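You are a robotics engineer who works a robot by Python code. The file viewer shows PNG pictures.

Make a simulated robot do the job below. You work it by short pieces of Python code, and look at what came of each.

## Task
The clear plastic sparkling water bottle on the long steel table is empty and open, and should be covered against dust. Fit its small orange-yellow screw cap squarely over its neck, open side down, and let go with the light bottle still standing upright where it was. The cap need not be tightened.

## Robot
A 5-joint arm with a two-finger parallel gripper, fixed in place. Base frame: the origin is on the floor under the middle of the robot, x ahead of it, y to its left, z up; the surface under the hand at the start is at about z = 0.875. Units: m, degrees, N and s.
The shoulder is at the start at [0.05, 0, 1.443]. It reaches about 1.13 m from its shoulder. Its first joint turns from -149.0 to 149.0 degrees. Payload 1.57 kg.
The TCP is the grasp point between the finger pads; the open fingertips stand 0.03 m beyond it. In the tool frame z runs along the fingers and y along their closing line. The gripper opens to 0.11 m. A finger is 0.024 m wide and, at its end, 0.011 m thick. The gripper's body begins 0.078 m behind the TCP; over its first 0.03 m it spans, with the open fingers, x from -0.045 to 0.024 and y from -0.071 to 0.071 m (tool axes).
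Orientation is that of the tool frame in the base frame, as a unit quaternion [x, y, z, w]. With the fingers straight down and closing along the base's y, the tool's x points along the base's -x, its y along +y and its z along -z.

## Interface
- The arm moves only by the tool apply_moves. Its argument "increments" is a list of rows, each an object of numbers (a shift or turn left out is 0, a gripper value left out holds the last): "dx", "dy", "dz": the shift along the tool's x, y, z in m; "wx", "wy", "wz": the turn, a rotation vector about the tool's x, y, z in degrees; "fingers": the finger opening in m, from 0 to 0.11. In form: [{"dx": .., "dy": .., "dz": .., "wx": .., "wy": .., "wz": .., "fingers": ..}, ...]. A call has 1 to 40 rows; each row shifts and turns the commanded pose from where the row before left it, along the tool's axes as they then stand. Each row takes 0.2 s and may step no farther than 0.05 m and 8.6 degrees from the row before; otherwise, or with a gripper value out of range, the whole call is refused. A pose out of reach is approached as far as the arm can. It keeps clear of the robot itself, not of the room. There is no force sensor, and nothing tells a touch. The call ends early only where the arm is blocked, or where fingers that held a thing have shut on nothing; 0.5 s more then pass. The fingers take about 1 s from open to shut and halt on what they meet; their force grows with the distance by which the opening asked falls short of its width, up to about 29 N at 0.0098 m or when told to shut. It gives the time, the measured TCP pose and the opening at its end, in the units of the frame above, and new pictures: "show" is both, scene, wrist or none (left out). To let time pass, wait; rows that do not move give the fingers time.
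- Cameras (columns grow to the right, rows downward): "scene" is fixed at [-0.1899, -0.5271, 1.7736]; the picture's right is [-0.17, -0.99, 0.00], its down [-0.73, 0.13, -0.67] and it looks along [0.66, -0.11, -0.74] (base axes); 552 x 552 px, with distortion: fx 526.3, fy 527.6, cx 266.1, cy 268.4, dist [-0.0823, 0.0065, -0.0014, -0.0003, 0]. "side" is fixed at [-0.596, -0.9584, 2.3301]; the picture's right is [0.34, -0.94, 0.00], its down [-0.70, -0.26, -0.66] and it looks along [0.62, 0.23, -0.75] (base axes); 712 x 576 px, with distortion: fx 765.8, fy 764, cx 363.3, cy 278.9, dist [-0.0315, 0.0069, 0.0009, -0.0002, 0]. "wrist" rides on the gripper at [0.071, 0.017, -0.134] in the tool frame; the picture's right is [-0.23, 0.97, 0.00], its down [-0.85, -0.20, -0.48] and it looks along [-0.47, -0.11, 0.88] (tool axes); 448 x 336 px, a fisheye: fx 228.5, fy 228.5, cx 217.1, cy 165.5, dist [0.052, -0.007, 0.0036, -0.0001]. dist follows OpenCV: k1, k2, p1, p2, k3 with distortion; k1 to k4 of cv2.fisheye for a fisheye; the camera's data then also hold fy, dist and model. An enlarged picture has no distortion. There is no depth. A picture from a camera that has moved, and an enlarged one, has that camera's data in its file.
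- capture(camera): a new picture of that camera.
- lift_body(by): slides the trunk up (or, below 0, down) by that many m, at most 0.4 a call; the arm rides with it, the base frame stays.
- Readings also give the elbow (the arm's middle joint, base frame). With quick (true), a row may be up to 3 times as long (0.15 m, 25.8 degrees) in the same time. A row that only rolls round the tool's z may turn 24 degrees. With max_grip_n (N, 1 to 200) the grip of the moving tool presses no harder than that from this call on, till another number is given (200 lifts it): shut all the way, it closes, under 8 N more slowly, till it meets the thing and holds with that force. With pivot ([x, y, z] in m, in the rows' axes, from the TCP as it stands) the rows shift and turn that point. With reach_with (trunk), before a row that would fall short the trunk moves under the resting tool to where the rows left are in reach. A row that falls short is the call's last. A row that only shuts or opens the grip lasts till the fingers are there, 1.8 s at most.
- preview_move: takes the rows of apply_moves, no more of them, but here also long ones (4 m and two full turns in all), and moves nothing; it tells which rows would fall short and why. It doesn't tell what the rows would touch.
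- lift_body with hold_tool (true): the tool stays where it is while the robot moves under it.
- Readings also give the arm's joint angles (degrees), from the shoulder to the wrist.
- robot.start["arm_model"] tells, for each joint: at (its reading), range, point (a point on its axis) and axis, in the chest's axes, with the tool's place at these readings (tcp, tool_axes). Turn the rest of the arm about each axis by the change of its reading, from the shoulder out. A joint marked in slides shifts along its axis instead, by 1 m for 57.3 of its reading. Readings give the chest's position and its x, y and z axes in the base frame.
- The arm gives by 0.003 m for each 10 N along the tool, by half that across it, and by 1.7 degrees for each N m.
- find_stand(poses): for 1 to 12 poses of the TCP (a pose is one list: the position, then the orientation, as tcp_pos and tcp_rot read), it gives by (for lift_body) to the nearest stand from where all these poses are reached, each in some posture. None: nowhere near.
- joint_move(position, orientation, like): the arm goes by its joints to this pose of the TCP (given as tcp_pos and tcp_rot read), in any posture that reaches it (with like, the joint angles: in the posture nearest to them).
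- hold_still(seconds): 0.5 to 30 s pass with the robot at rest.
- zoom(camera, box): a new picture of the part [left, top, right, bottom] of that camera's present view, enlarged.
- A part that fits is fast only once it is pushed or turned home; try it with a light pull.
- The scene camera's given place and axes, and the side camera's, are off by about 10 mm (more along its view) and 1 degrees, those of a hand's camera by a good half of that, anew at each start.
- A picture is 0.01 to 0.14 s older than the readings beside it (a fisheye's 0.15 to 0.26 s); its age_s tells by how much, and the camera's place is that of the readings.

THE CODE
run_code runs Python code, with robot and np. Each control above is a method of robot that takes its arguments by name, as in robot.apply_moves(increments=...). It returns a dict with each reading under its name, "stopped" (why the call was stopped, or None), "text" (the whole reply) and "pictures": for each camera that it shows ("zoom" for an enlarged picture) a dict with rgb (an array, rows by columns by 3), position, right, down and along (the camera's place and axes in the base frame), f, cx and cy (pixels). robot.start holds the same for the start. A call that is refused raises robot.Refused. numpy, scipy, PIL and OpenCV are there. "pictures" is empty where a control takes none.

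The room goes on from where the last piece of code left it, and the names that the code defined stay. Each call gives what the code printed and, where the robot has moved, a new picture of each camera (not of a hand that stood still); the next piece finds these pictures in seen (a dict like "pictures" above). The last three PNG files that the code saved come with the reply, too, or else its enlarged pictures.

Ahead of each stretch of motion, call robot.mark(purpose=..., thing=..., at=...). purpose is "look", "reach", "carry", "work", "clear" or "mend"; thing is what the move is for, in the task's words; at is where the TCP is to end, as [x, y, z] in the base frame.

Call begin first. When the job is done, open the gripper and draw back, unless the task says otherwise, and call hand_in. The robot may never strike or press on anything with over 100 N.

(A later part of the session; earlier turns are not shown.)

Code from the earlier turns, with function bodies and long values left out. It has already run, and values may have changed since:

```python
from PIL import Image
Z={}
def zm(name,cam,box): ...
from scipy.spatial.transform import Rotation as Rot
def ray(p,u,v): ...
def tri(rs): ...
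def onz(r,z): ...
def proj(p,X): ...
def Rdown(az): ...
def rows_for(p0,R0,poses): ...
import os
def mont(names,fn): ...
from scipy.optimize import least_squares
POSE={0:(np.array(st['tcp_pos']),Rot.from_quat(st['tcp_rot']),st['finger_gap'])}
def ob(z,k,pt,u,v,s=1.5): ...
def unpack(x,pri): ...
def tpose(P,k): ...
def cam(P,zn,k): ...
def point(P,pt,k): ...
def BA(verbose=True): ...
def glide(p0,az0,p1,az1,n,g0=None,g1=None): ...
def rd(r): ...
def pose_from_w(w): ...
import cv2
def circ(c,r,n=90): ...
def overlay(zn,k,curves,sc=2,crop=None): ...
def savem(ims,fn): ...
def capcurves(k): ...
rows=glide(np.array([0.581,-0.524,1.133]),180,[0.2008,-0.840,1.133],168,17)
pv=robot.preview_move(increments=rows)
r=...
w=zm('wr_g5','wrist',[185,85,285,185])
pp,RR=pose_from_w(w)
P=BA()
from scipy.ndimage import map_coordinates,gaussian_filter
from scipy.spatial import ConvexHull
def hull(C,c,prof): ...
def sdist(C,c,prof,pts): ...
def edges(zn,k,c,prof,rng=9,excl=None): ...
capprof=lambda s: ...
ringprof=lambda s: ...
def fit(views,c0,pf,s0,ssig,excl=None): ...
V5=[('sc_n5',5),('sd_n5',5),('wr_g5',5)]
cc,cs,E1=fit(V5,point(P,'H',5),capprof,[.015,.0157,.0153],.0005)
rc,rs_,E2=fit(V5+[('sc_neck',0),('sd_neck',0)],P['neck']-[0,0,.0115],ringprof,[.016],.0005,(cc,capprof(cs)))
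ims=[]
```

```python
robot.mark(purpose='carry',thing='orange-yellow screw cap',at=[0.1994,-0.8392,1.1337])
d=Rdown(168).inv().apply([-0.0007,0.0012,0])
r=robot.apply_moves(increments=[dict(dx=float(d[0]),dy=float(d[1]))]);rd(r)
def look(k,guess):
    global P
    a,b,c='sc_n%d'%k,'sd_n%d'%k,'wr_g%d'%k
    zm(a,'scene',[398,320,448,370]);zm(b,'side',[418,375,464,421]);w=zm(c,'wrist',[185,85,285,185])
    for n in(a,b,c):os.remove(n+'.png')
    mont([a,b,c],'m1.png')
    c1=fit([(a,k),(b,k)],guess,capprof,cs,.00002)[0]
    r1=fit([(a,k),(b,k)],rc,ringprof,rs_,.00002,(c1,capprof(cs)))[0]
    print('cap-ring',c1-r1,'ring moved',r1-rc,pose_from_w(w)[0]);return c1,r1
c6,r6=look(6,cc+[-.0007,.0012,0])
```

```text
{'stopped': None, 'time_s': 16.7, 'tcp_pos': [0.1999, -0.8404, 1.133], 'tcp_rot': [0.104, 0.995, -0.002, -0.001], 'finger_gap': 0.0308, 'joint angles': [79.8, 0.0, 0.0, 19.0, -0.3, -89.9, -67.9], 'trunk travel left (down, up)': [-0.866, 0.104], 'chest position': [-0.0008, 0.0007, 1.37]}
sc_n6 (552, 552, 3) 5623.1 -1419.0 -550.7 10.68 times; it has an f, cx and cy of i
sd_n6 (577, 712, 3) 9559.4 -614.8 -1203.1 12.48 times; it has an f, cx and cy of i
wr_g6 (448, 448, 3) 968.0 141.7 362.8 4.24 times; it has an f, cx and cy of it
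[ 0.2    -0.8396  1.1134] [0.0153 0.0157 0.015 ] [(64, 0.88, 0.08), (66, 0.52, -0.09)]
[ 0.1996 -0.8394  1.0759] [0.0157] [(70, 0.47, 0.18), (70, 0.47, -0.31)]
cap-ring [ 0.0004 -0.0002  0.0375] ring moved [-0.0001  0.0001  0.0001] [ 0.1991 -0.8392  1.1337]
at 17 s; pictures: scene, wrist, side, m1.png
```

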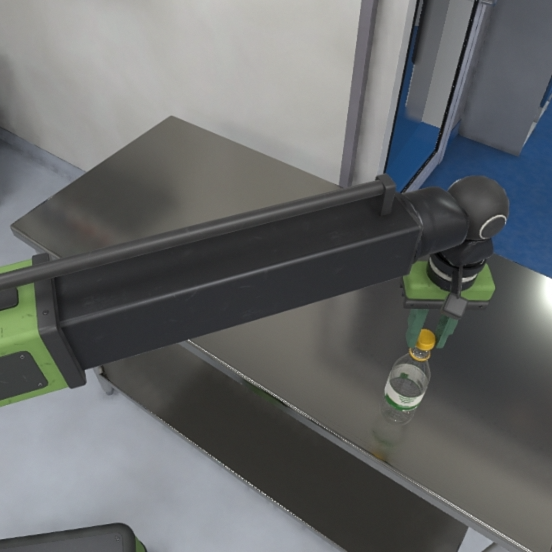

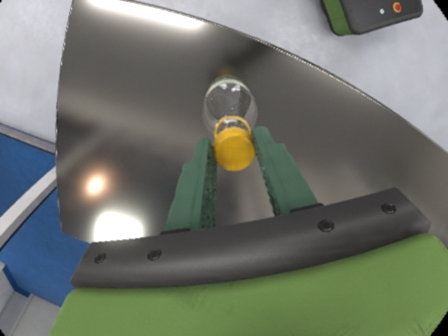

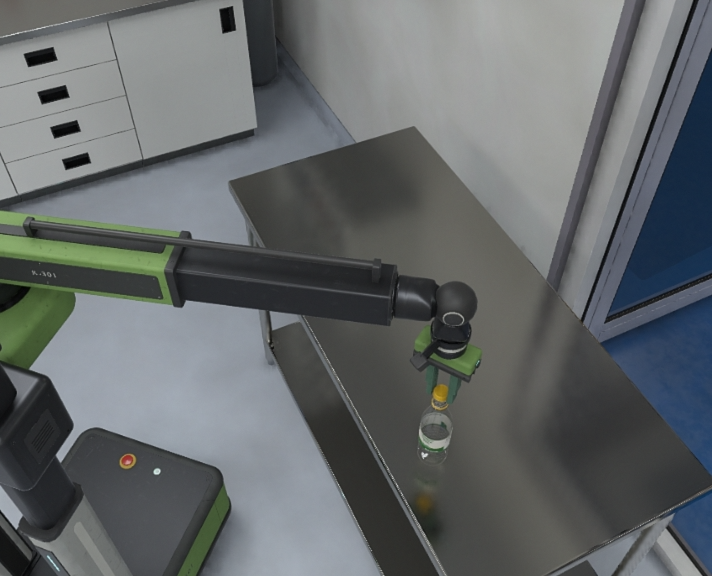

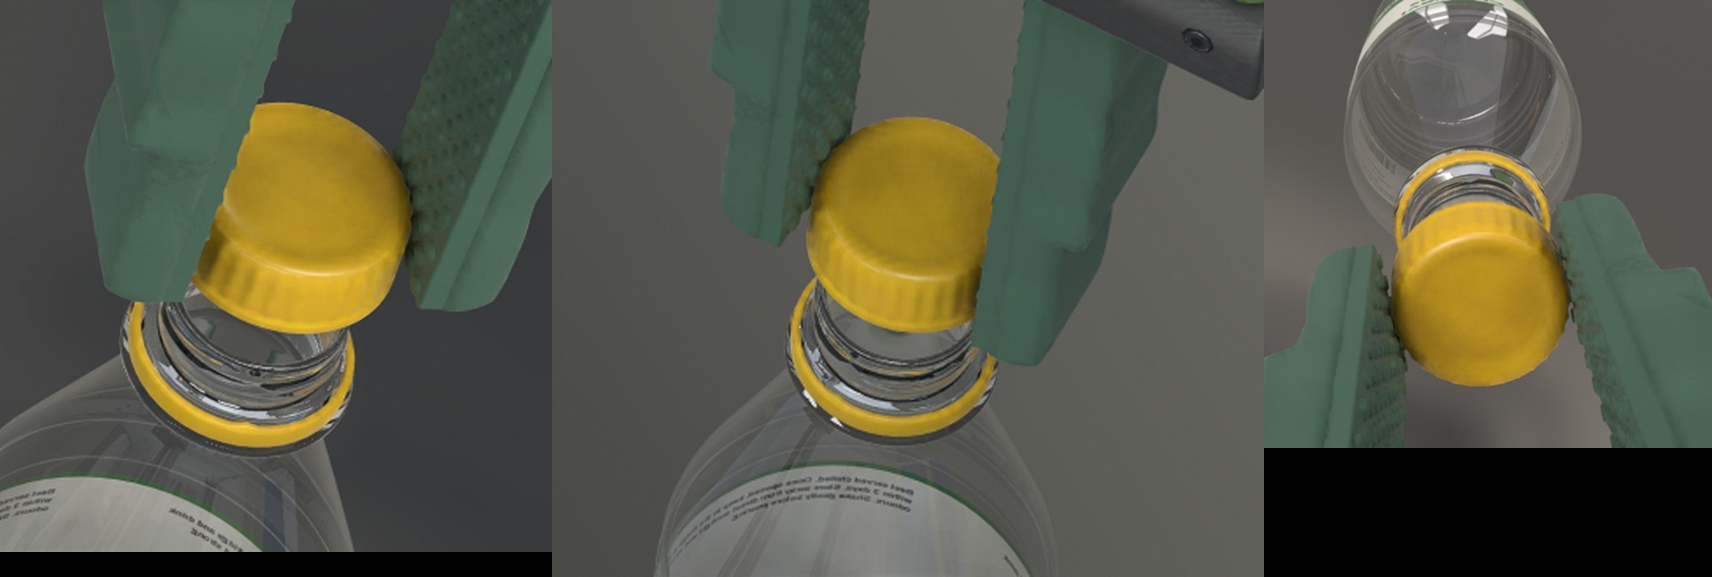

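```python
robot.mark(purpose='carry',thing='orange-yellow screw cap',at=[0.1996,-0.8394,1.109])
r=robot.lift_body(by=-0.0185);rd(r)
c7,r7=look(7,c6+[0,0,-.0185])
```

```text
{'stopped': None, 'time_s': 17.6, 'tcp_pos': [0.2008, -0.8405, 1.1139], 'tcp_rot': [0.104, 0.995, -0.002, -0.001], 'finger_gap': 0.0309, 'joint angles': [79.8, 0.0, 0.0, 19.0, -0.3, -89.9, -67.9], 'trunk travel left (down, up)': [-0.847, 0.123], 'chest position': [-0.0006, 0.0007, 1.3504]}
sc_n7 (552, 552, 3) 5623.1 -1419.0 -550.7 10.68 times; it has an f, cx and cy of i
sd_n7 (577, 712, 3) 9559.4 -614.8 -1203.1 12.48 times; it has an f, cx and cy of i
wr_g7 (448, 448, 3) 968.0 141.7 362.8 4.24 times; it has an f, cx and cy of it
[ 0.1997 -0.8398  1.0942] [0.0153 0.0157 0.015 ] [(59, 1.07, 0.16), (56, 0.65, -0.13)]
[ 0.2001 -0.8398  1.076 ] [0.0158] [(46, 0.25, 0.21), (46, 0.25, -0.3)]
cap-ring [-0.0004  0.0001  0.0182] ring moved [ 0.0005 -0.0003  0.0002] [ 0.1994 -0.8404  1.1141]
at 18 s; pictures: scene, wrist, side, m1.png
```

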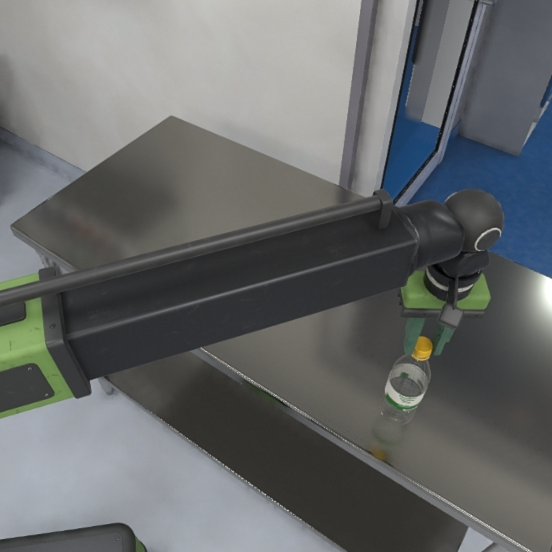

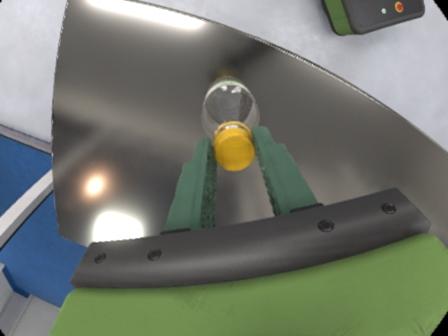

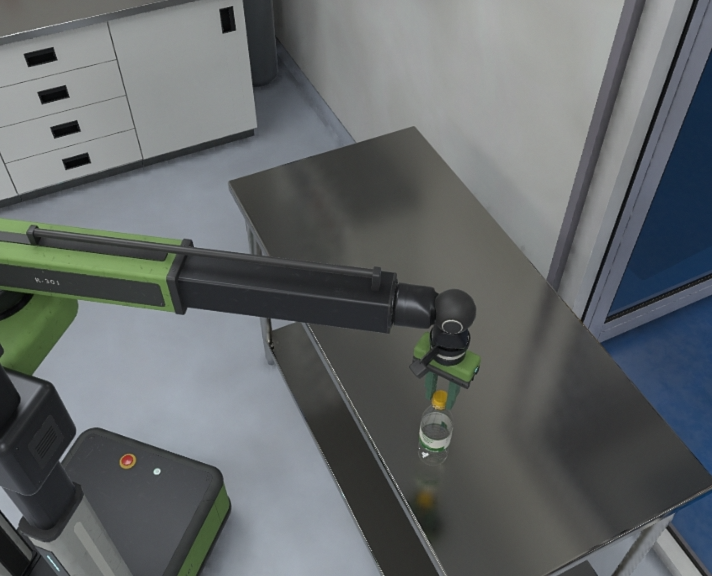

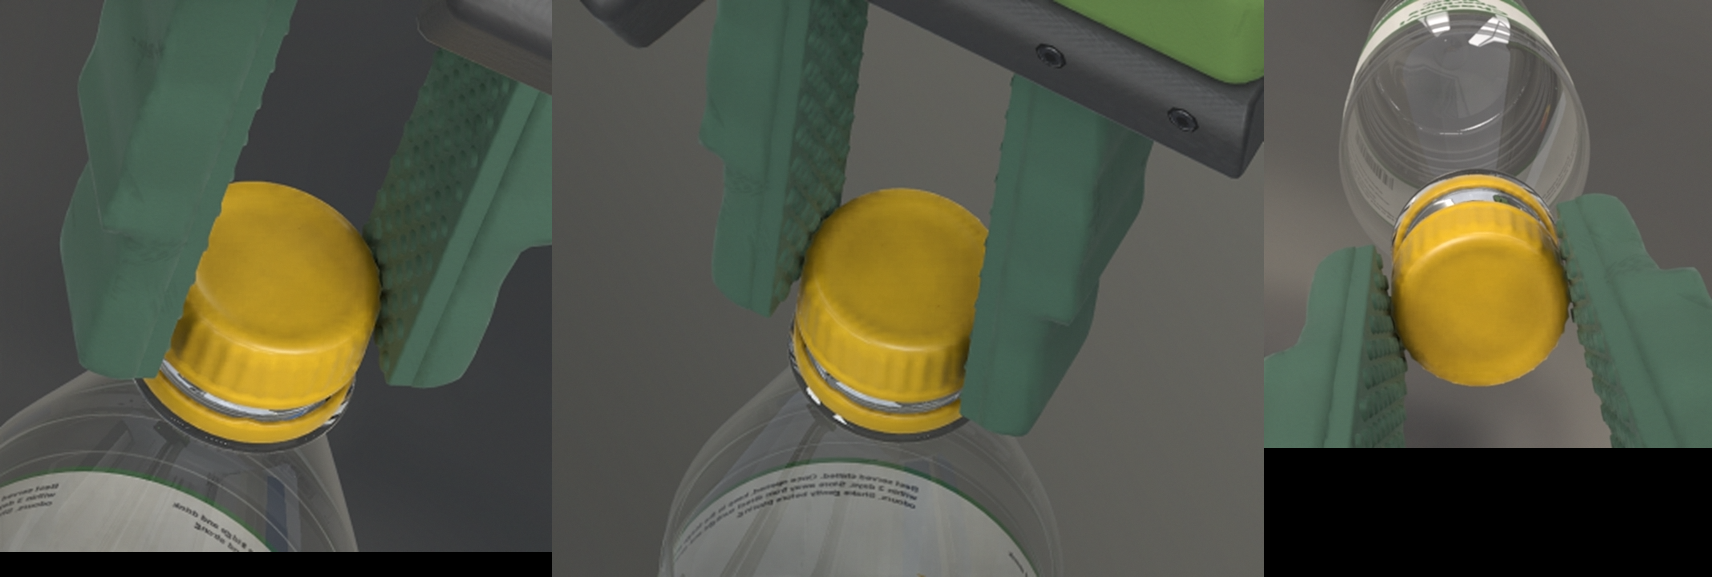

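```python
def shift(a,b,box,m=14):
    A=Z[a]['rgb'].astype(np.float32).mean(2);B=Z[b]['rgb'].astype(np.float32).mean(2)
    x0,y0,x1,y1=box;R=cv2.matchTemplate(B[y0-m:y1+m,x0-m:x1+m],A[y0:y1,x0:x1],cv2.TM_CCOEFF_NORMED)
    j,i=np.unravel_index(R[1:-1,1:-1].argmax(),R[1:-1,1:-1].shape);j+=1;i+=1
    f=lambda l,c,r:(l-r)/(2*(l-2*c+r))
    return round(float(i-m+f(*R[j,i-1:i+2])),2),round(float(j-m+f(*R[j-1:j+2,i])),2),round(float(R.max()),2)
print('label sc',shift('sc_n6','sc_n7',[20,460,290,535]),'label sd',shift('sd_n6','sd_n7',[160,460,460,560]))
print('cap in hand',shift('wr_g6','wr_g7',[150,300,290,400]),shift('wr_g6','wr_g7',[165,207,270,260]))
print('finger',shift('sc_n6','sc_n6',[380,200,540,330]))
zm('sc_bot7','scene',[355,328,460,433]);zm('sd_bot7','side',[385,385,485,485])
print(shift('sc_bot','sc_bot7',[200,340,330,430]),shift('sc_bot','sc_bot7',[120,420,280,520]),shift('sd_bot','sd_bot7',[270,270,420,390]),shift('sd_bot','sd_bot7',[250,390,430,480]))
os.remove('sc_bot7.png');os.remove('sd_bot7.png');mont(['sc_bot7','sd_bot7'],'m1.png')
```

```text
label sc (3.8, -5.17, 0.99) label sd (5.06, -3.14, 0.99)
cap in hand (-0.01, -0.02, 1.0) (-0.08, 0.05, 0.98)
finger (-0.0, 0.0, 1.0)
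sc_bot7 (552, 552, 3) 2669.3 -452.6 -301.3 5.07 times; it has an f, cx and cy of it
sd_bot7 (577, 712, 3) 4391.1 -56.1 -609.8 5.73 times; it has an f, cx and cy of it
(1.74, -2.38, 0.97) (2.12, -2.71, 0.91) (2.58, -1.14, 0.97) (3.0, -1.44, 0.94)
at 18 s; pictures: m1.png
```

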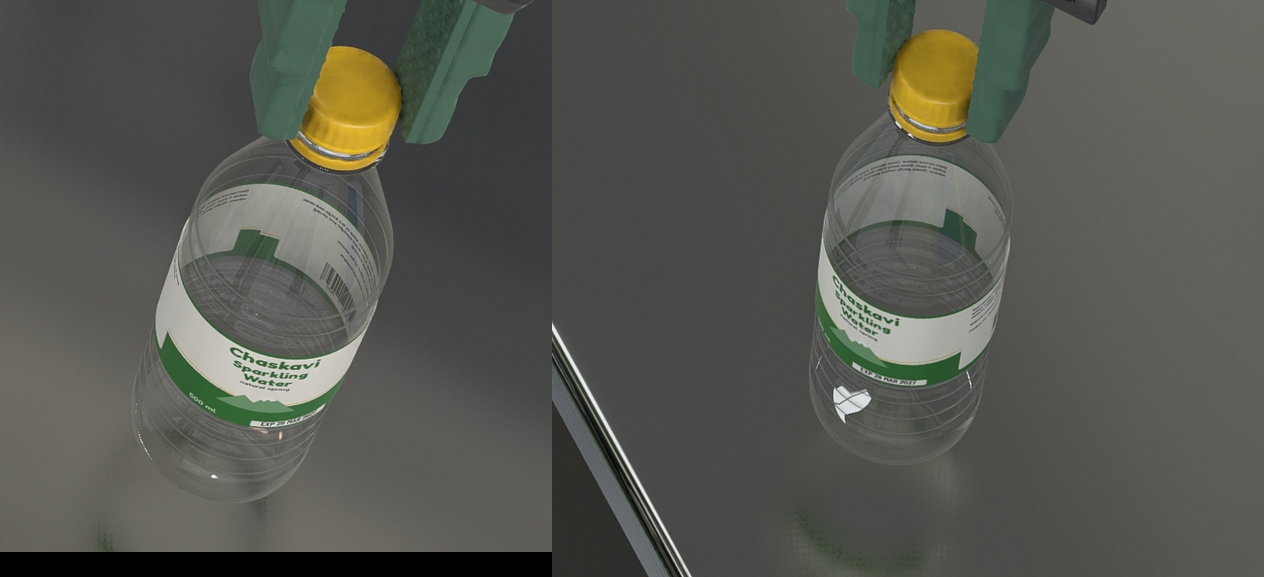

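```python
robot.mark(purpose='work',thing='orange-yellow screw cap',at=[0.1998,-0.8398,1.111])
r=robot.lift_body(by=-0.003);rd(r)
c8,r8=look(8,c7+[0,0,-.002])
print('label sc',shift('sc_n7','sc_n8',[20,460,290,535]),'label sd',shift('sd_n7','sd_n8',[160,460,460,560]))
print('cap in hand',shift('wr_g7','wr_g8',[150,300,290,400]),shift('wr_g7','wr_g8',[165,207,270,260]))
print('finger',shift('sc_n7','sc_n8',[385,200,520,400],20),shift('sd_n7','sd_n8',[470,30,660,150],20))
for n in('sc_n7','sd_n7'):print(proj(cam(P,n,5),c7+[0,0,-.003])-proj(cam(P,n,5),c7))
```

```text
{'stopped': None, 'time_s': 18.5, 'tcp_pos': [0.1992, -0.8383, 1.1126], 'tcp_rot': [0.104, 0.995, -0.004, -0.001], 'finger_gap': 0.0309, 'joint angles': [79.8, 0.0, 0.0, 19.0, -0.3, -89.8, -67.9], 'trunk travel left (down, up)': [-0.844, 0.126], 'chest position': [-0.0001, 0.0004, 1.3501]}
sc_n8 (552, 552, 3) 5623.1 -1419.0 -550.7 10.68 times; it has an f, cx and cy of i
sd_n8 (577, 712, 3) 9559.4 -614.8 -1203.1 12.48 times; it has an f, cx and cy of i
wr_g8 (448, 448, 3) 968.0 141.7 362.8 4.24 times; it has an f, cx and cy of it
[ 0.1999 -0.8386  1.0935] [0.0153 0.0157 0.015 ] [(58, 0.99, 0.23), (56, 0.75, -0.2)]
[ 0.2003 -0.8387  1.0754] [0.0158] [(45, 0.21, 0.23), (45, 0.27, -0.33)]
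cap-ring [-0.0004  0.0001  0.0181] ring moved [ 0.0007  0.0008 -0.0005] [ 0.2002 -0.8387  1.1133]
label sc (-5.68, 2.81, 0.99) label sd (-5.22, 0.68, 0.98)
cap in hand (0.04, 0.07, 1.0) (-0.12, 0.39, 0.97)
finger (-9.81, 4.41, 0.99) (-11.48, 0.25, 0.99)
[[-4.7117 11.7418]]
[[-1.6687 10.7494]]
at 18 s; pictures: scene, wrist, side, m1.png
```

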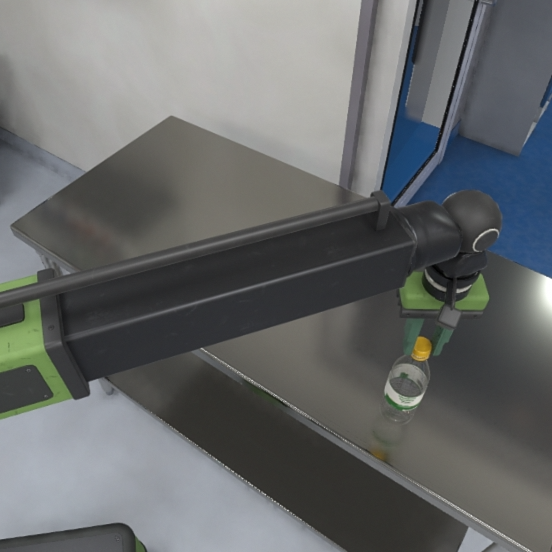

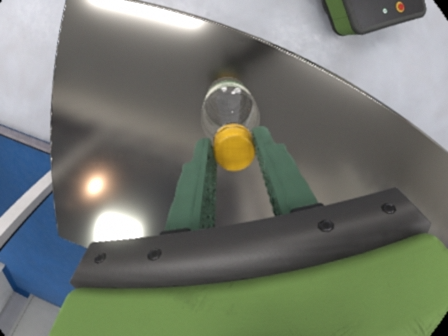

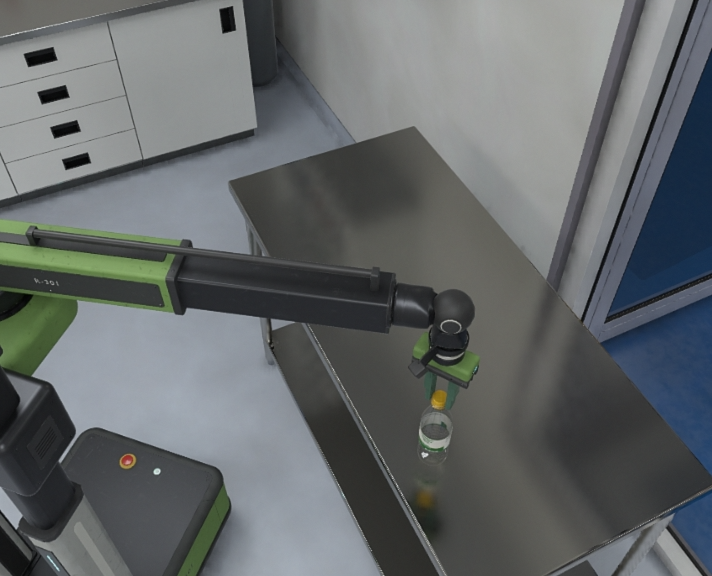

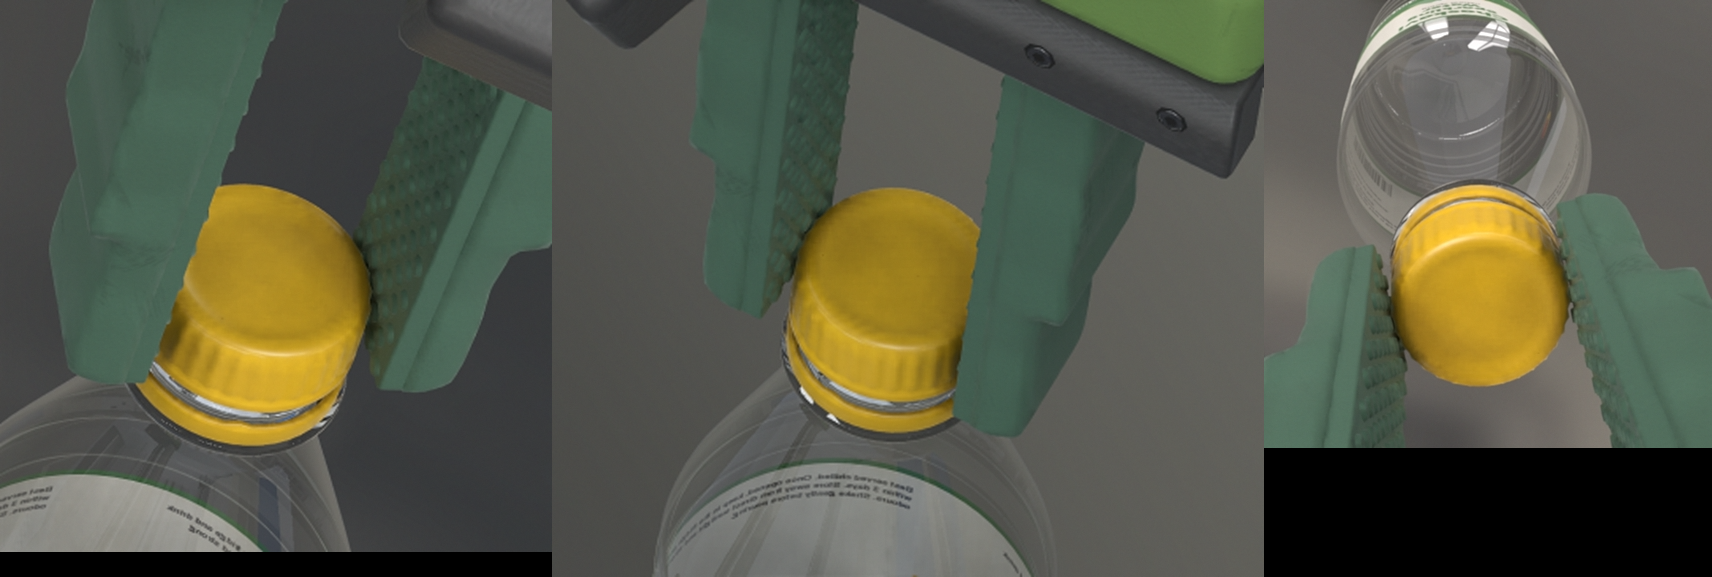

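```python
c9,r9=look(9,c8)
print('label sc',shift('sc_n8','sc_n9',[20,460,290,535]),'label sd',shift('sd_n8','sd_n9',[160,460,460,560]))
print('cap in hand',shift('wr_g8','wr_g9',[150,300,290,400]),shift('wr_g8','wr_g9',[165,207,270,260]))
print('finger',shift('sc_n8','sc_n9',[385,200,520,400],20),shift('sd_n8','sd_n9',[470,30,660,150],20))
savem([cv2.resize(Z['wr_g%d'%k]['rgb'][140:400,110:330],None,fx=2.5,fy=2.5,interpolation=cv2.INTER_CUBIC) for k in(7,8,9)],'m2.png')
```

```text
sc_n9 (552, 552, 3) 5623.1 -1419.0 -550.7 10.68 times; it has an f, cx and cy of i
sd_n9 (577, 712, 3) 9559.4 -614.8 -1203.1 12.48 times; it has an f, cx and cy of i
wr_g9 (448, 448, 3) 968.0 141.7 362.8 4.24 times; it has an f, cx and cy of it
[ 0.1999 -0.8386  1.0935] [0.0153 0.0157 0.015 ] [(58, 1.12, 0.19), (62, 1.09, -0.13)]
[ 0.2003 -0.8387  1.0754] [0.0158] [(45, 0.21, 0.24), (45, 0.26, -0.33)]
cap-ring [-0.0004  0.0001  0.0181] ring moved [ 0.0007  0.0008 -0.0005] [ 0.2002 -0.8387  1.1133]
label sc (0.0, -0.0, 1.0) label sd (0.0, -0.0, 1.0)
cap in hand (-0.01, 0.01, 1.0) (0.0, 0.01, 1.0)
finger (0.0, -0.0, 1.0) (0.0, -0.0, 1.0)
at 18 s; pictures: m1.png, m2.png
```

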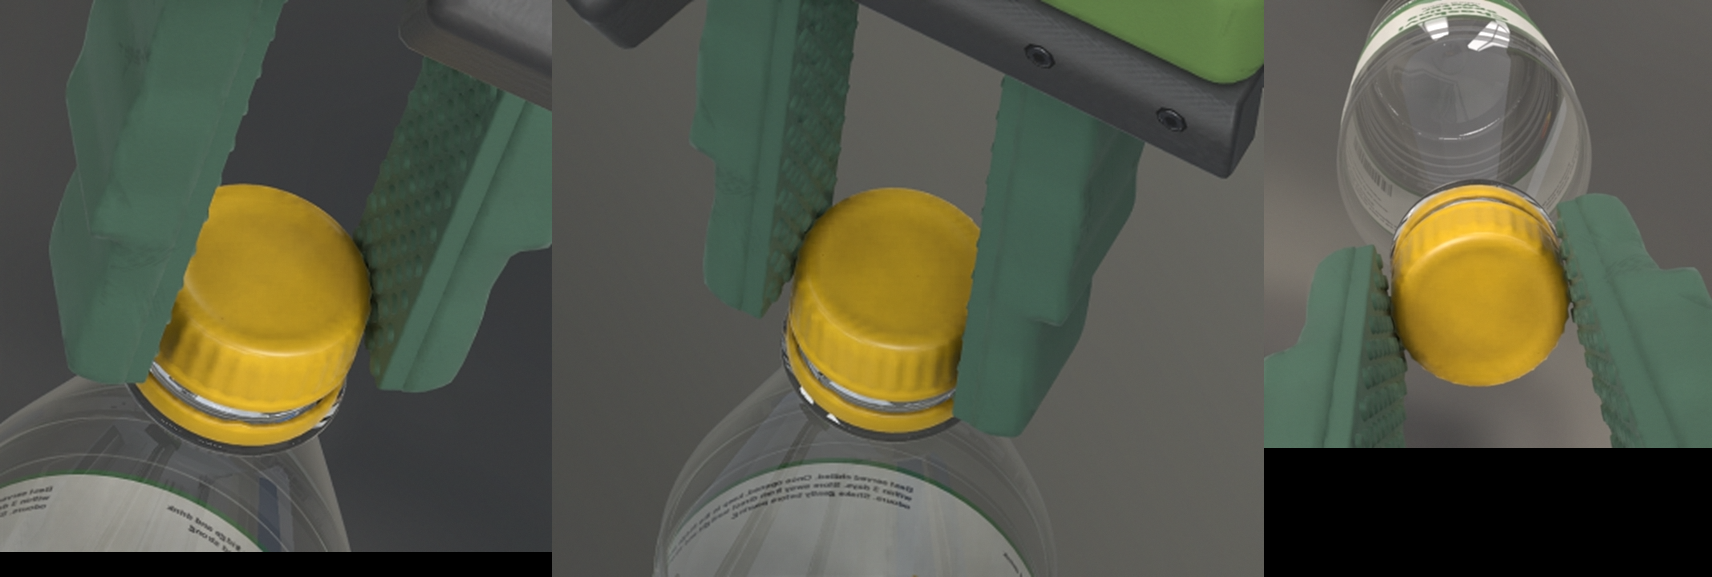

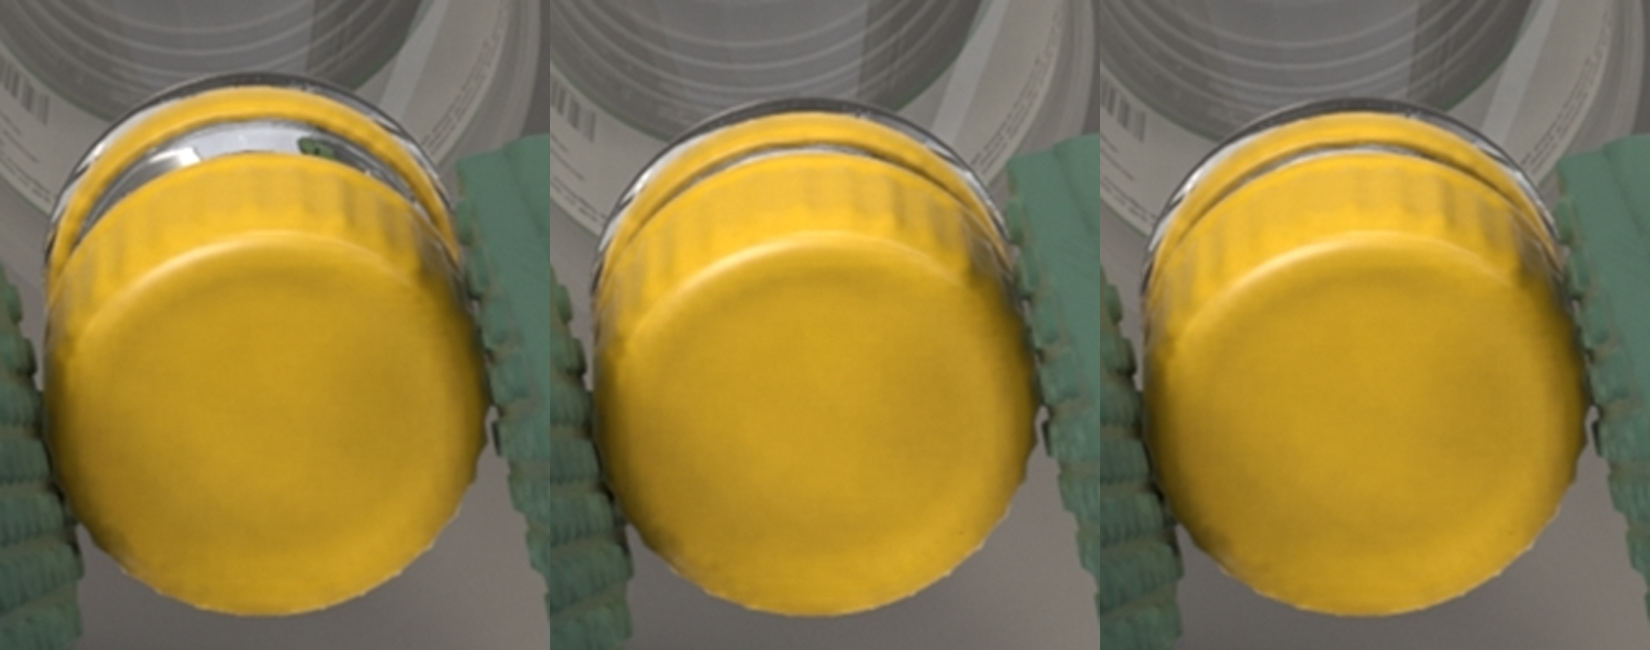

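```python
zm('sc_bot9','scene',[355,328,460,433]);zm('sd_bot9','side',[385,385,485,485])
robot.mark(purpose='work',thing='orange-yellow screw cap',at=[0.1998,-0.839,1.113])
r=robot.apply_moves(increments=[dict(wz=6),dict(wz=8),dict(wz=6)]);rd(r)
c10,r10=look(10,c9)
zm('sc_bot10','scene',[355,328,460,433]);zm('sd_bot10','side',[385,385,485,485])
for n in('sc_bot9','sd_bot9','sc_bot10','sd_bot10'):os.remove(n+'.png')
print(shift('sc_bot9','sc_bot10',[200,340,330,430]),shift('sd_bot9','sd_bot10',[270,270,420,390]))
mont(['sc_bot9','sc_bot10'],'m2.png')
```

```text
sc_bot9 (552, 552, 3) 2669.3 -452.6 -301.3 5.07 times; it has an f, cx and cy of it
sd_bot9 (577, 712, 3) 4391.1 -56.1 -609.8 5.73 times; it has an f, cx and cy of it
{'stopped': None, 'time_s': 19.5, 'tcp_pos': [0.2004, -0.838, 1.1111], 'tcp_rot': [0.273, 0.962, -0.001, -0.001], 'finger_gap': 0.0311, 'joint angles': [79.8, 0.0, 0.0, 19.0, -0.2, -90.0, -48.1], 'trunk travel left (down, up)': [-0.844, 0.126], 'chest position': [-0.0009, 0.0015, 1.3495]}
sc_n10 (552, 552, 3) 5623.1 -1419.0 -550.7 10.68 times; it has an f, cx and cy of i
sd_n10 (577, 712, 3) 9559.4 -614.8 -1203.1 12.48 times; it has an f, cx and cy of i
wr_g10 (448, 448, 3) 968.0 141.7 362.8 4.24 times; it has an f, cx and cy of it
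[ 0.2    -0.8387  1.0935] [0.0153 0.0157 0.015 ] [(64, 0.65, 0.09), (42, 1.32, 0.02)]
[ 0.2005 -0.839   1.0754] [0.0158] [(43, 0.23, 0.11), (37, 0.27, -0.19)]
cap-ring [-0.0005  0.0002  0.0181] ring moved [ 0.0008  0.0005 -0.0004] [ 0.2004 -0.8381  1.1117]
sc_bot10 (552, 552, 3) 2669.3 -452.6 -301.3 5.07 times; it has an f, cx and cy of it
sd_bot10 (577, 712, 3) 4391.1 -56.1 -609.8 5.73 times; it has an f, cx and cy of it
(0.07, -0.3, 0.98) (0.2, -0.22, 0.99)
at 19 s; pictures: scene, wrist, side, m1.png, m2.png
```

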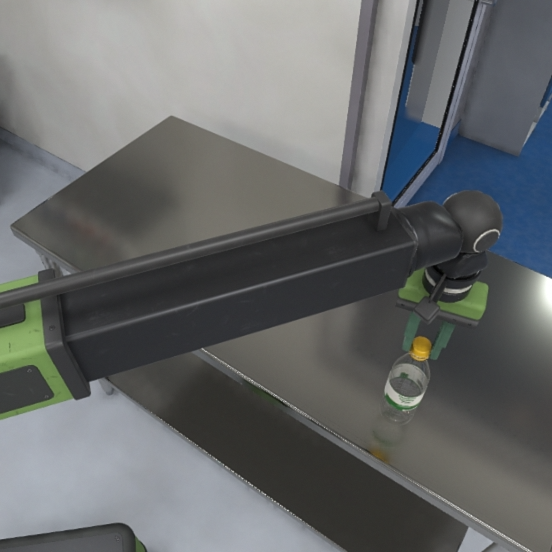

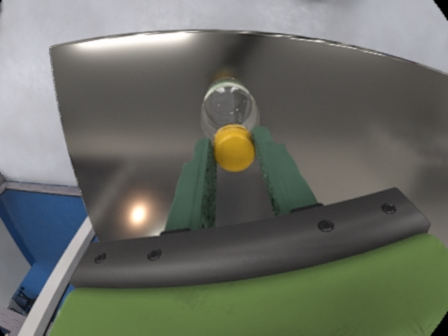

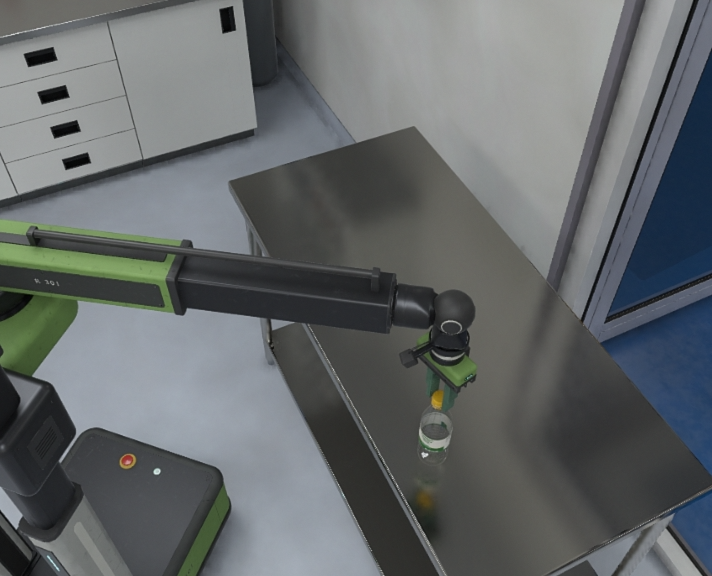

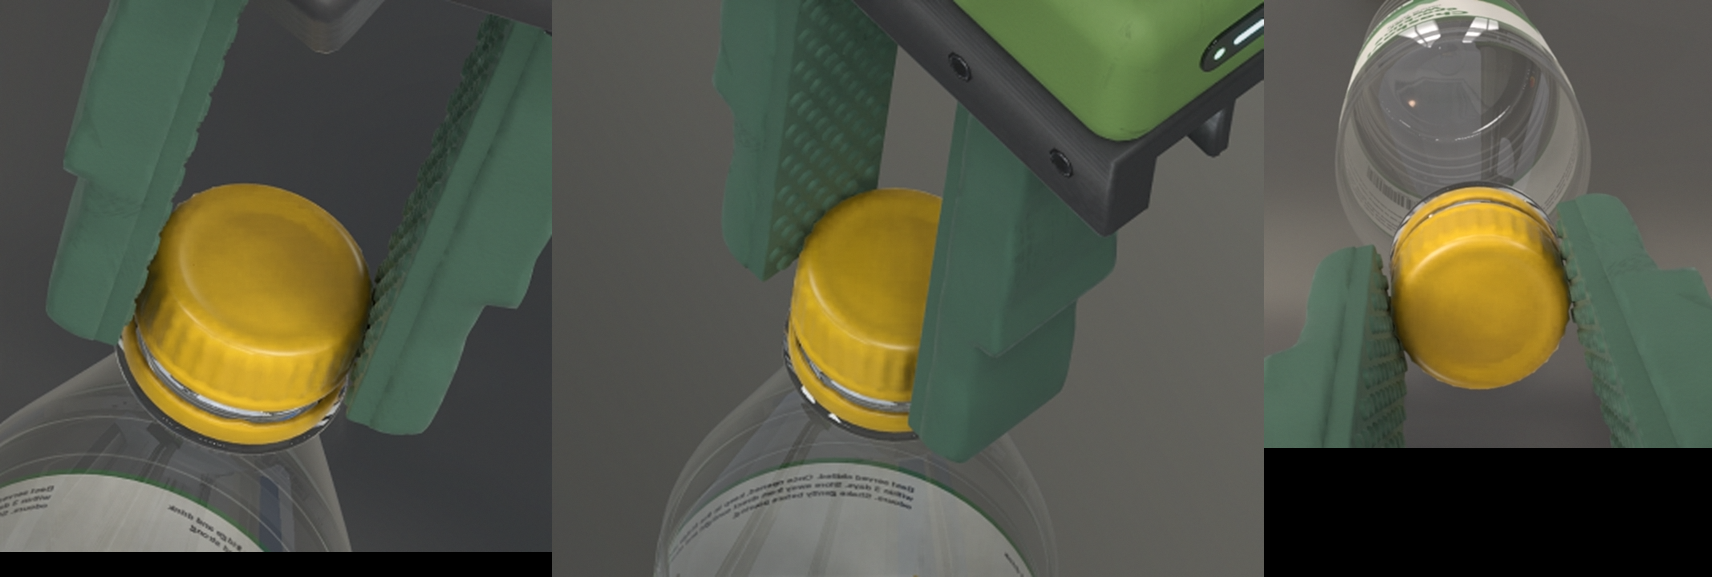

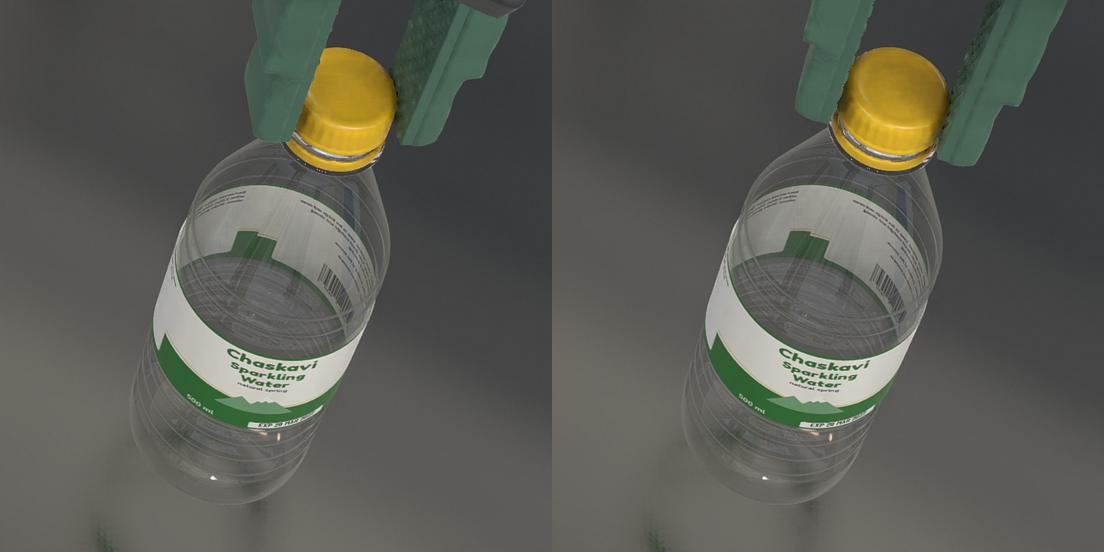

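```python
def gapm(k,c,r_):
    out=[]
    for n in('sc_n%d'%k,'sd_n%d'%k):
        C=cam(P,n,5)
        Ec=edges(n,5,c,capprof(cs),4);Er=edges(n,5,r_,ringprof(rs_),4,(c,capprof(cs)))
        def f2(E,c,prof):
            return least_squares(lambda x:sdist(C,c,prof,E-x),[0,0.],loss='soft_l1',f_scale=.5).x
        a=f2(Ec,c9,capprof(cs));b=f2(Er,r9,ringprof(rs_));u=(proj(C,c9-[0,0,.001])-proj(C,c9))[0]
        out.append((a.round(2),b.round(2),round(float((a-b)@u/(u@u)),3)))
    print(k,out)
for k,c,r_ in[(7,c7,r7),(8,c8,r8),(9,c9,r9),(10,c10,r10)]:gapm(k,c,r_)
print('cap in hand',shift('wr_g9','wr_g10',[150,340,290,400]))
savem([cv2.resize(Z['sc_n%d'%k]['rgb'][300:470,100:380],None,fx=3,fy=3,interpolation=cv2.INTER_CUBIC) for k in(9,10)],'m2.png')
```

```text
7 [(array([ 9.55, -2.84]), array([ 9.15, -2.22]), -0.172), (array([7.4, 0.7]), array([7.29, 0.57]), 0.029)]
8 [(array([ 0.1 , -0.01]), array([0.01, 0.26]), -0.067), (array([-0.02,  0.07]), array([ 0.09, -0.37]), 0.124)]
9 [(array([-0.  , -0.03]), array([0.01, 0.27]), -0.065), (array([0.08, 0.05]), array([ 0.08, -0.38]), 0.117)]
10 [(array([ 0.82, -0.75]), array([ 1.72, -1.06]), 0.148), (array([ 1.11, -0.36]), array([ 2.07, -0.64]), 0.116)]
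cap in hand (-1.01, 2.81, 0.88)
at 19 s; pictures: m2.png
```

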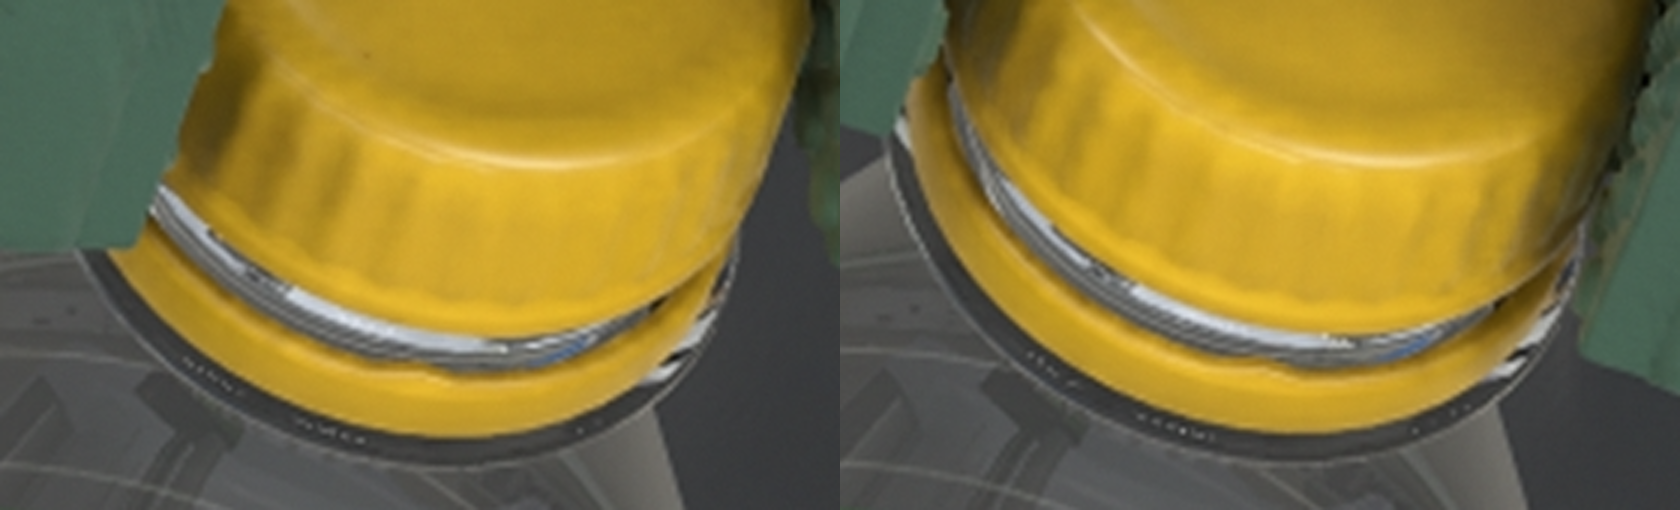

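```python
rows=[dict(wz=a) for a in(8,16,20,17,9)]
pv=robot.preview_move(increments=rows);print(pv['text'])
if pv['text'].startswith('every'):
    robot.mark(purpose='work',thing='orange-yellow screw cap',at=[0.2,-0.8385,1.111])
    r=robot.apply_moves(increments=rows);rd(r)
    zm('sc_bot11','scene',[355,328,460,433]);zm('sd_bot11','side',[385,385,485,485])
    zm('sc_n11','scene',[398,320,448,370]);zm('sd_n11','side',[418,375,464,421]);zm('wr_g11','wrist',[185,85,285,185])
    for n in('sc_bot11','sd_bot11','sc_n11','sd_n11','wr_g11'):os.remove(n+'.png')
    print(shift('sc_bot10','sc_bot11',[200,340,330,430]),shift('sd_bot10','sd_bot11',[270,270,420,390]))
    print('cap in hand',shift('wr_g10','wr_g11',[150,340,290,400]))
    mont(['sc_n11','sd_n11','wr_g11'],'m1.png');mont(['sc_bot11','sd_bot11'],'m2.png')
```

```text
every row is in reach
{'stopped': None, 'time_s': 20.9, 'tcp_pos': [0.1997, -0.8392, 1.1129], 'tcp_rot': [0.778, 0.628, 0.0, -0.002], 'finger_gap': 0.031, 'joint angles': [79.8, 0.0, 0.0, 19.1, 0.0, -90.2, 22.3], 'trunk travel left (down, up)': [-0.844, 0.126], 'chest position': [-0.0004, -0.0004, 1.3499]}
sc_bot11 (552, 552, 3) 2669.3 -452.6 -301.3 5.07 times; it has an f, cx and cy of it
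sd_bot11 (577, 712, 3) 4391.1 -56.1 -609.8 5.73 times; it has an f, cx and cy of it
sc_n11 (552, 552, 3) 5623.1 -1419.0 -550.7 10.68 times; it has an f, cx and cy of i
sd_n11 (577, 712, 3) 9559.4 -614.8 -1203.1 12.48 times; it has an f, cx and cy of i
wr_g11 (448, 448, 3) 968.0 141.7 362.8 4.24 times; it has an f, cx and cy of it
(1.62, 0.96, 0.67) (1.08, 1.63, 0.69)
cap in hand (0.09, 0.4, 0.77)
at 21 s; pictures: scene, wrist, side, m1.png, m2.png
```

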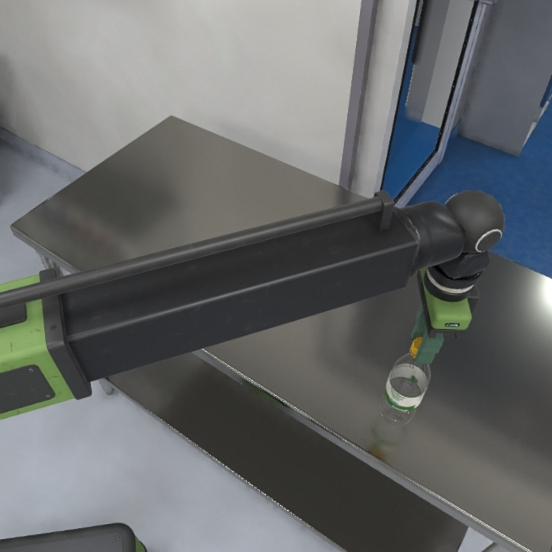

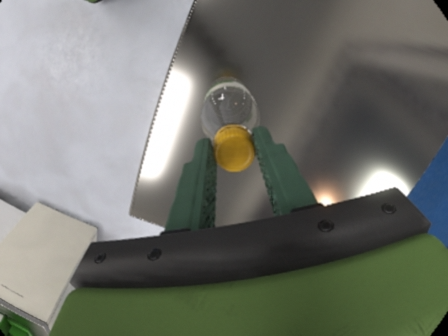

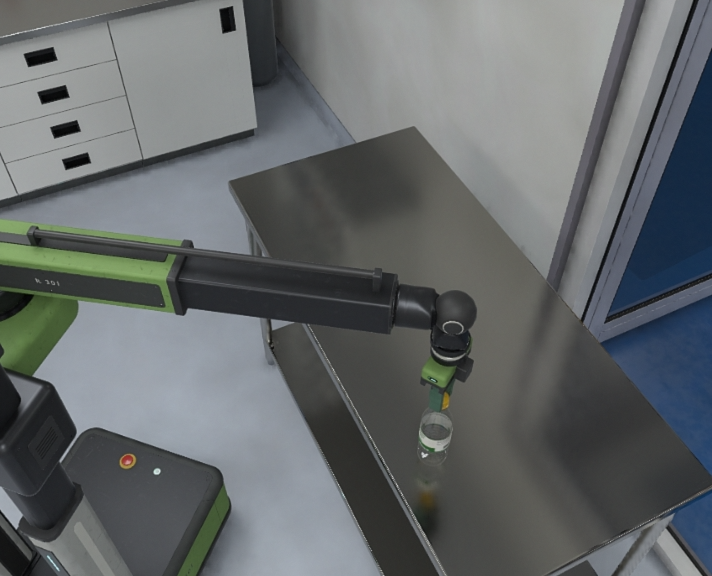

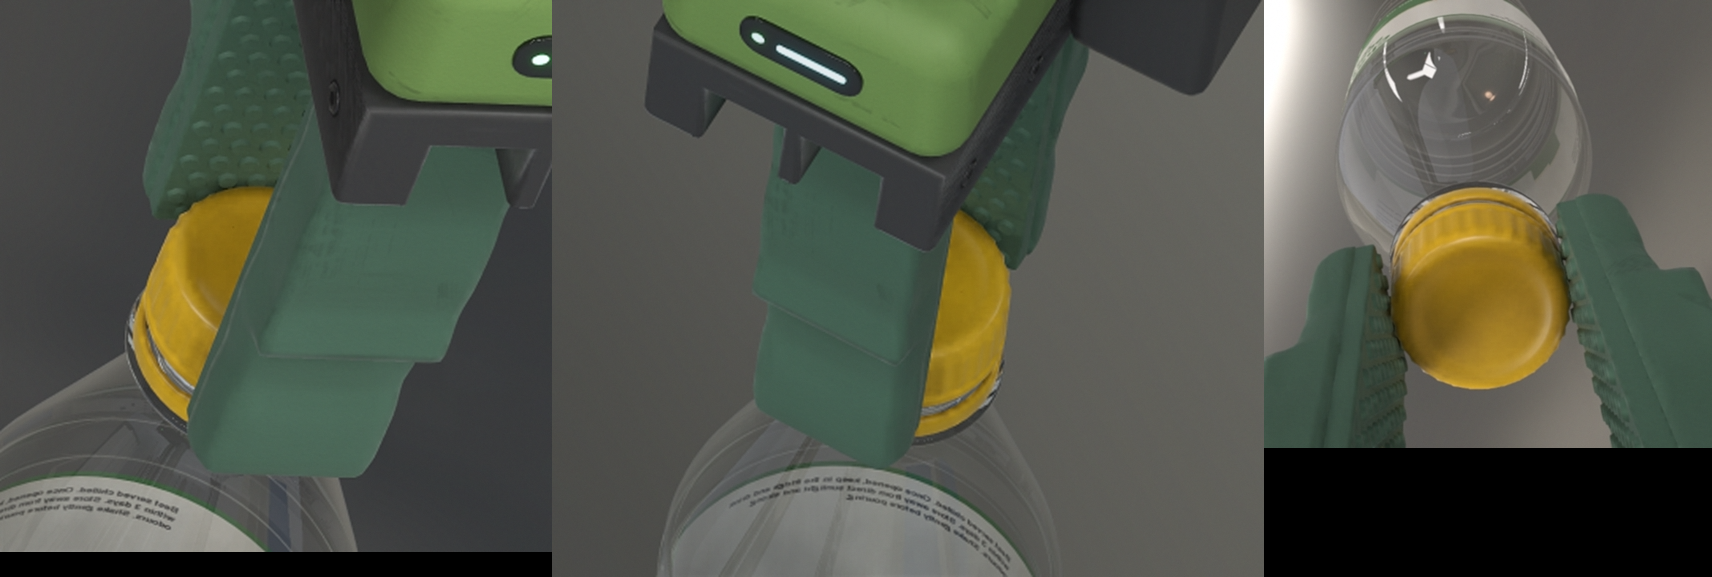

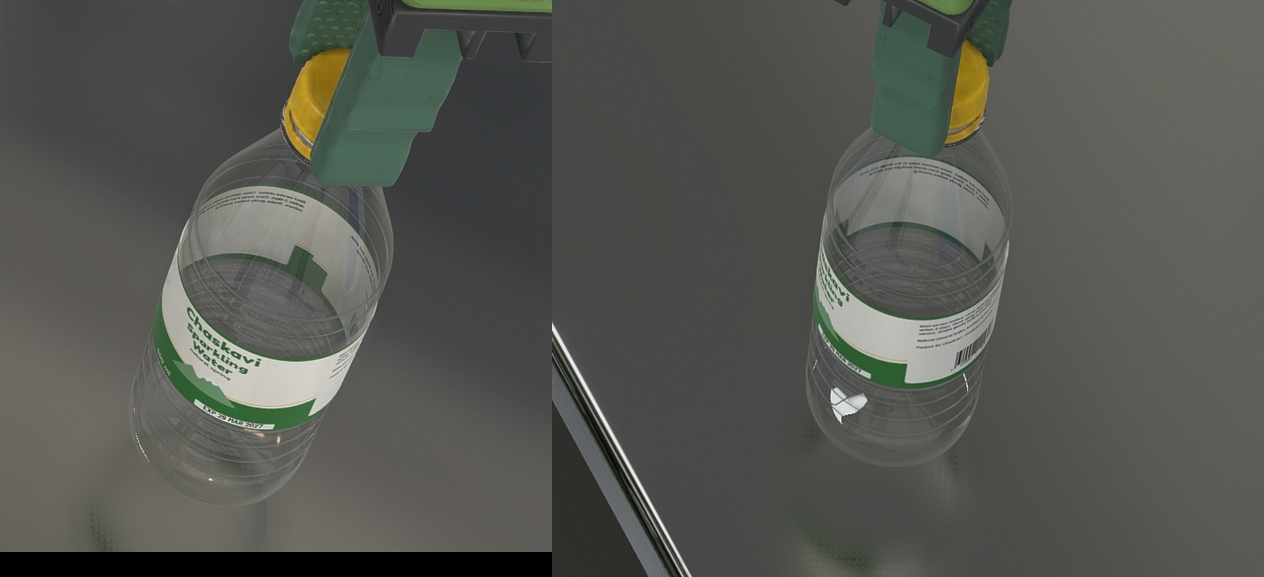

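```python
def unwrap(zn,c,R=0.0325,zs=np.arange(0.93,1.02,0.0004)):
    C=cam(P,zn,5);a=np.radians(np.arange(0,360,.5))
    A,ZZ=np.meshgrid(a,zs[::-1]);X=np.stack([c[0]+R*np.cos(A),c[1]+R*np.sin(A),ZZ],-1).reshape(-1,3)
    uv=proj(C,X).reshape(*A.shape,2).astype(np.float32);return cv2.remap(Z[zn]['rgb'],uv[...,0],uv[...,1],cv2.INTER_LINEAR)
def turned(k,c=[0.2,-0.8394]):
    out=[]
    for n,a in(('sc_bot',141),('sd_bot',188)):
        A=unwrap(n,rc).astype(np.float32).mean(2);B=unwrap(n+str(k),c).astype(np.float32).mean(2)
        hp=lambda I:I-gaussian_filter(I,(0,12))
        A=gaussian_filter(hp(A),1);B=gaussian_filter(hp(B),1);best=[]
        for s in range(-140,60):
            m=2*a-s//2;x=A[:,m-70:m+70];y=B[:,m-70+s:m+70+s];best.append((round(float(np.corrcoef(x.ravel(),y.ravel())[0,1]),3),s/2))
        out.append(max(best))
    return out
print(turned(10),turned(11))
Image.fromarray(cv2.resize(np.concatenate([unwrap('sc_bot',rc),unwrap('sc_bot11',[0.2,-0.8394])],0),None,fx=2,fy=2)).save('m1.png')
POSE[11]=(np.array(r['tcp_pos']),Rot.from_quat(r['tcp_rot']),.031)
v=[('sc_n11',5),('sd_n11',5)]
c11=fit(v,c10+[0,-.001,0],capprof,cs,.00002)[0];r11=fit(v,r10+[0,-.001,0],ringprof,rs_,.00002,(c11,capprof(cs)))[0];print(c11-r11,r11-rc)
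savem([cv2.resize(Z['wr_g%d'%k]['rgb'][160:300,110:330],None,fx=2.5,fy=2.5,interpolation=cv2.INTER_CUBIC) for k in(9,10,11)],'m2.png')
for k in(9,10,11):
    im=Z['wr_g%d'%k]['rgb'].astype(float);print(k,(im[180:210,208:220,0]-im[180:210,208:220,2]).mean(1).round().astype(int))
```

```text
[(0.918, -0.5), (0.954, 0.0)] [(0.781, -33.0), (0.843, -33.0)]
[ 0.1997 -0.8403  1.0928] [0.0153 0.0157 0.015 ] [(24, 2.12, 0.34), (24, 1.81, 0.32)]
[ 0.1994 -0.8402  1.0763] [0.0158] [(27, 0.19, 0.01), (24, 0.22, 0.0)]
[ 0.0003 -0.0001  0.0165] [-0.0002 -0.0007  0.0004]
9 [  5   5   8  21  48  85 118 139 152 165 179 191 194 187 172 154 128  92  53  34  52 100 150 182 194 194 186 176 169 167]
10 [  4   4   3   4   7  17  43  80 112 133 147 159 172 181 181 172 159 143 117  78  41  32  59 108 154 181 192 189 181 170]
11 [  7   6   6   5   5   9  22  47  76  96 108 116 126 137 143 140 131 121 109  88  59  44  59  93 126 145 152 149 142 133]
at 21 s; pictures: m1.png, m2.png
```

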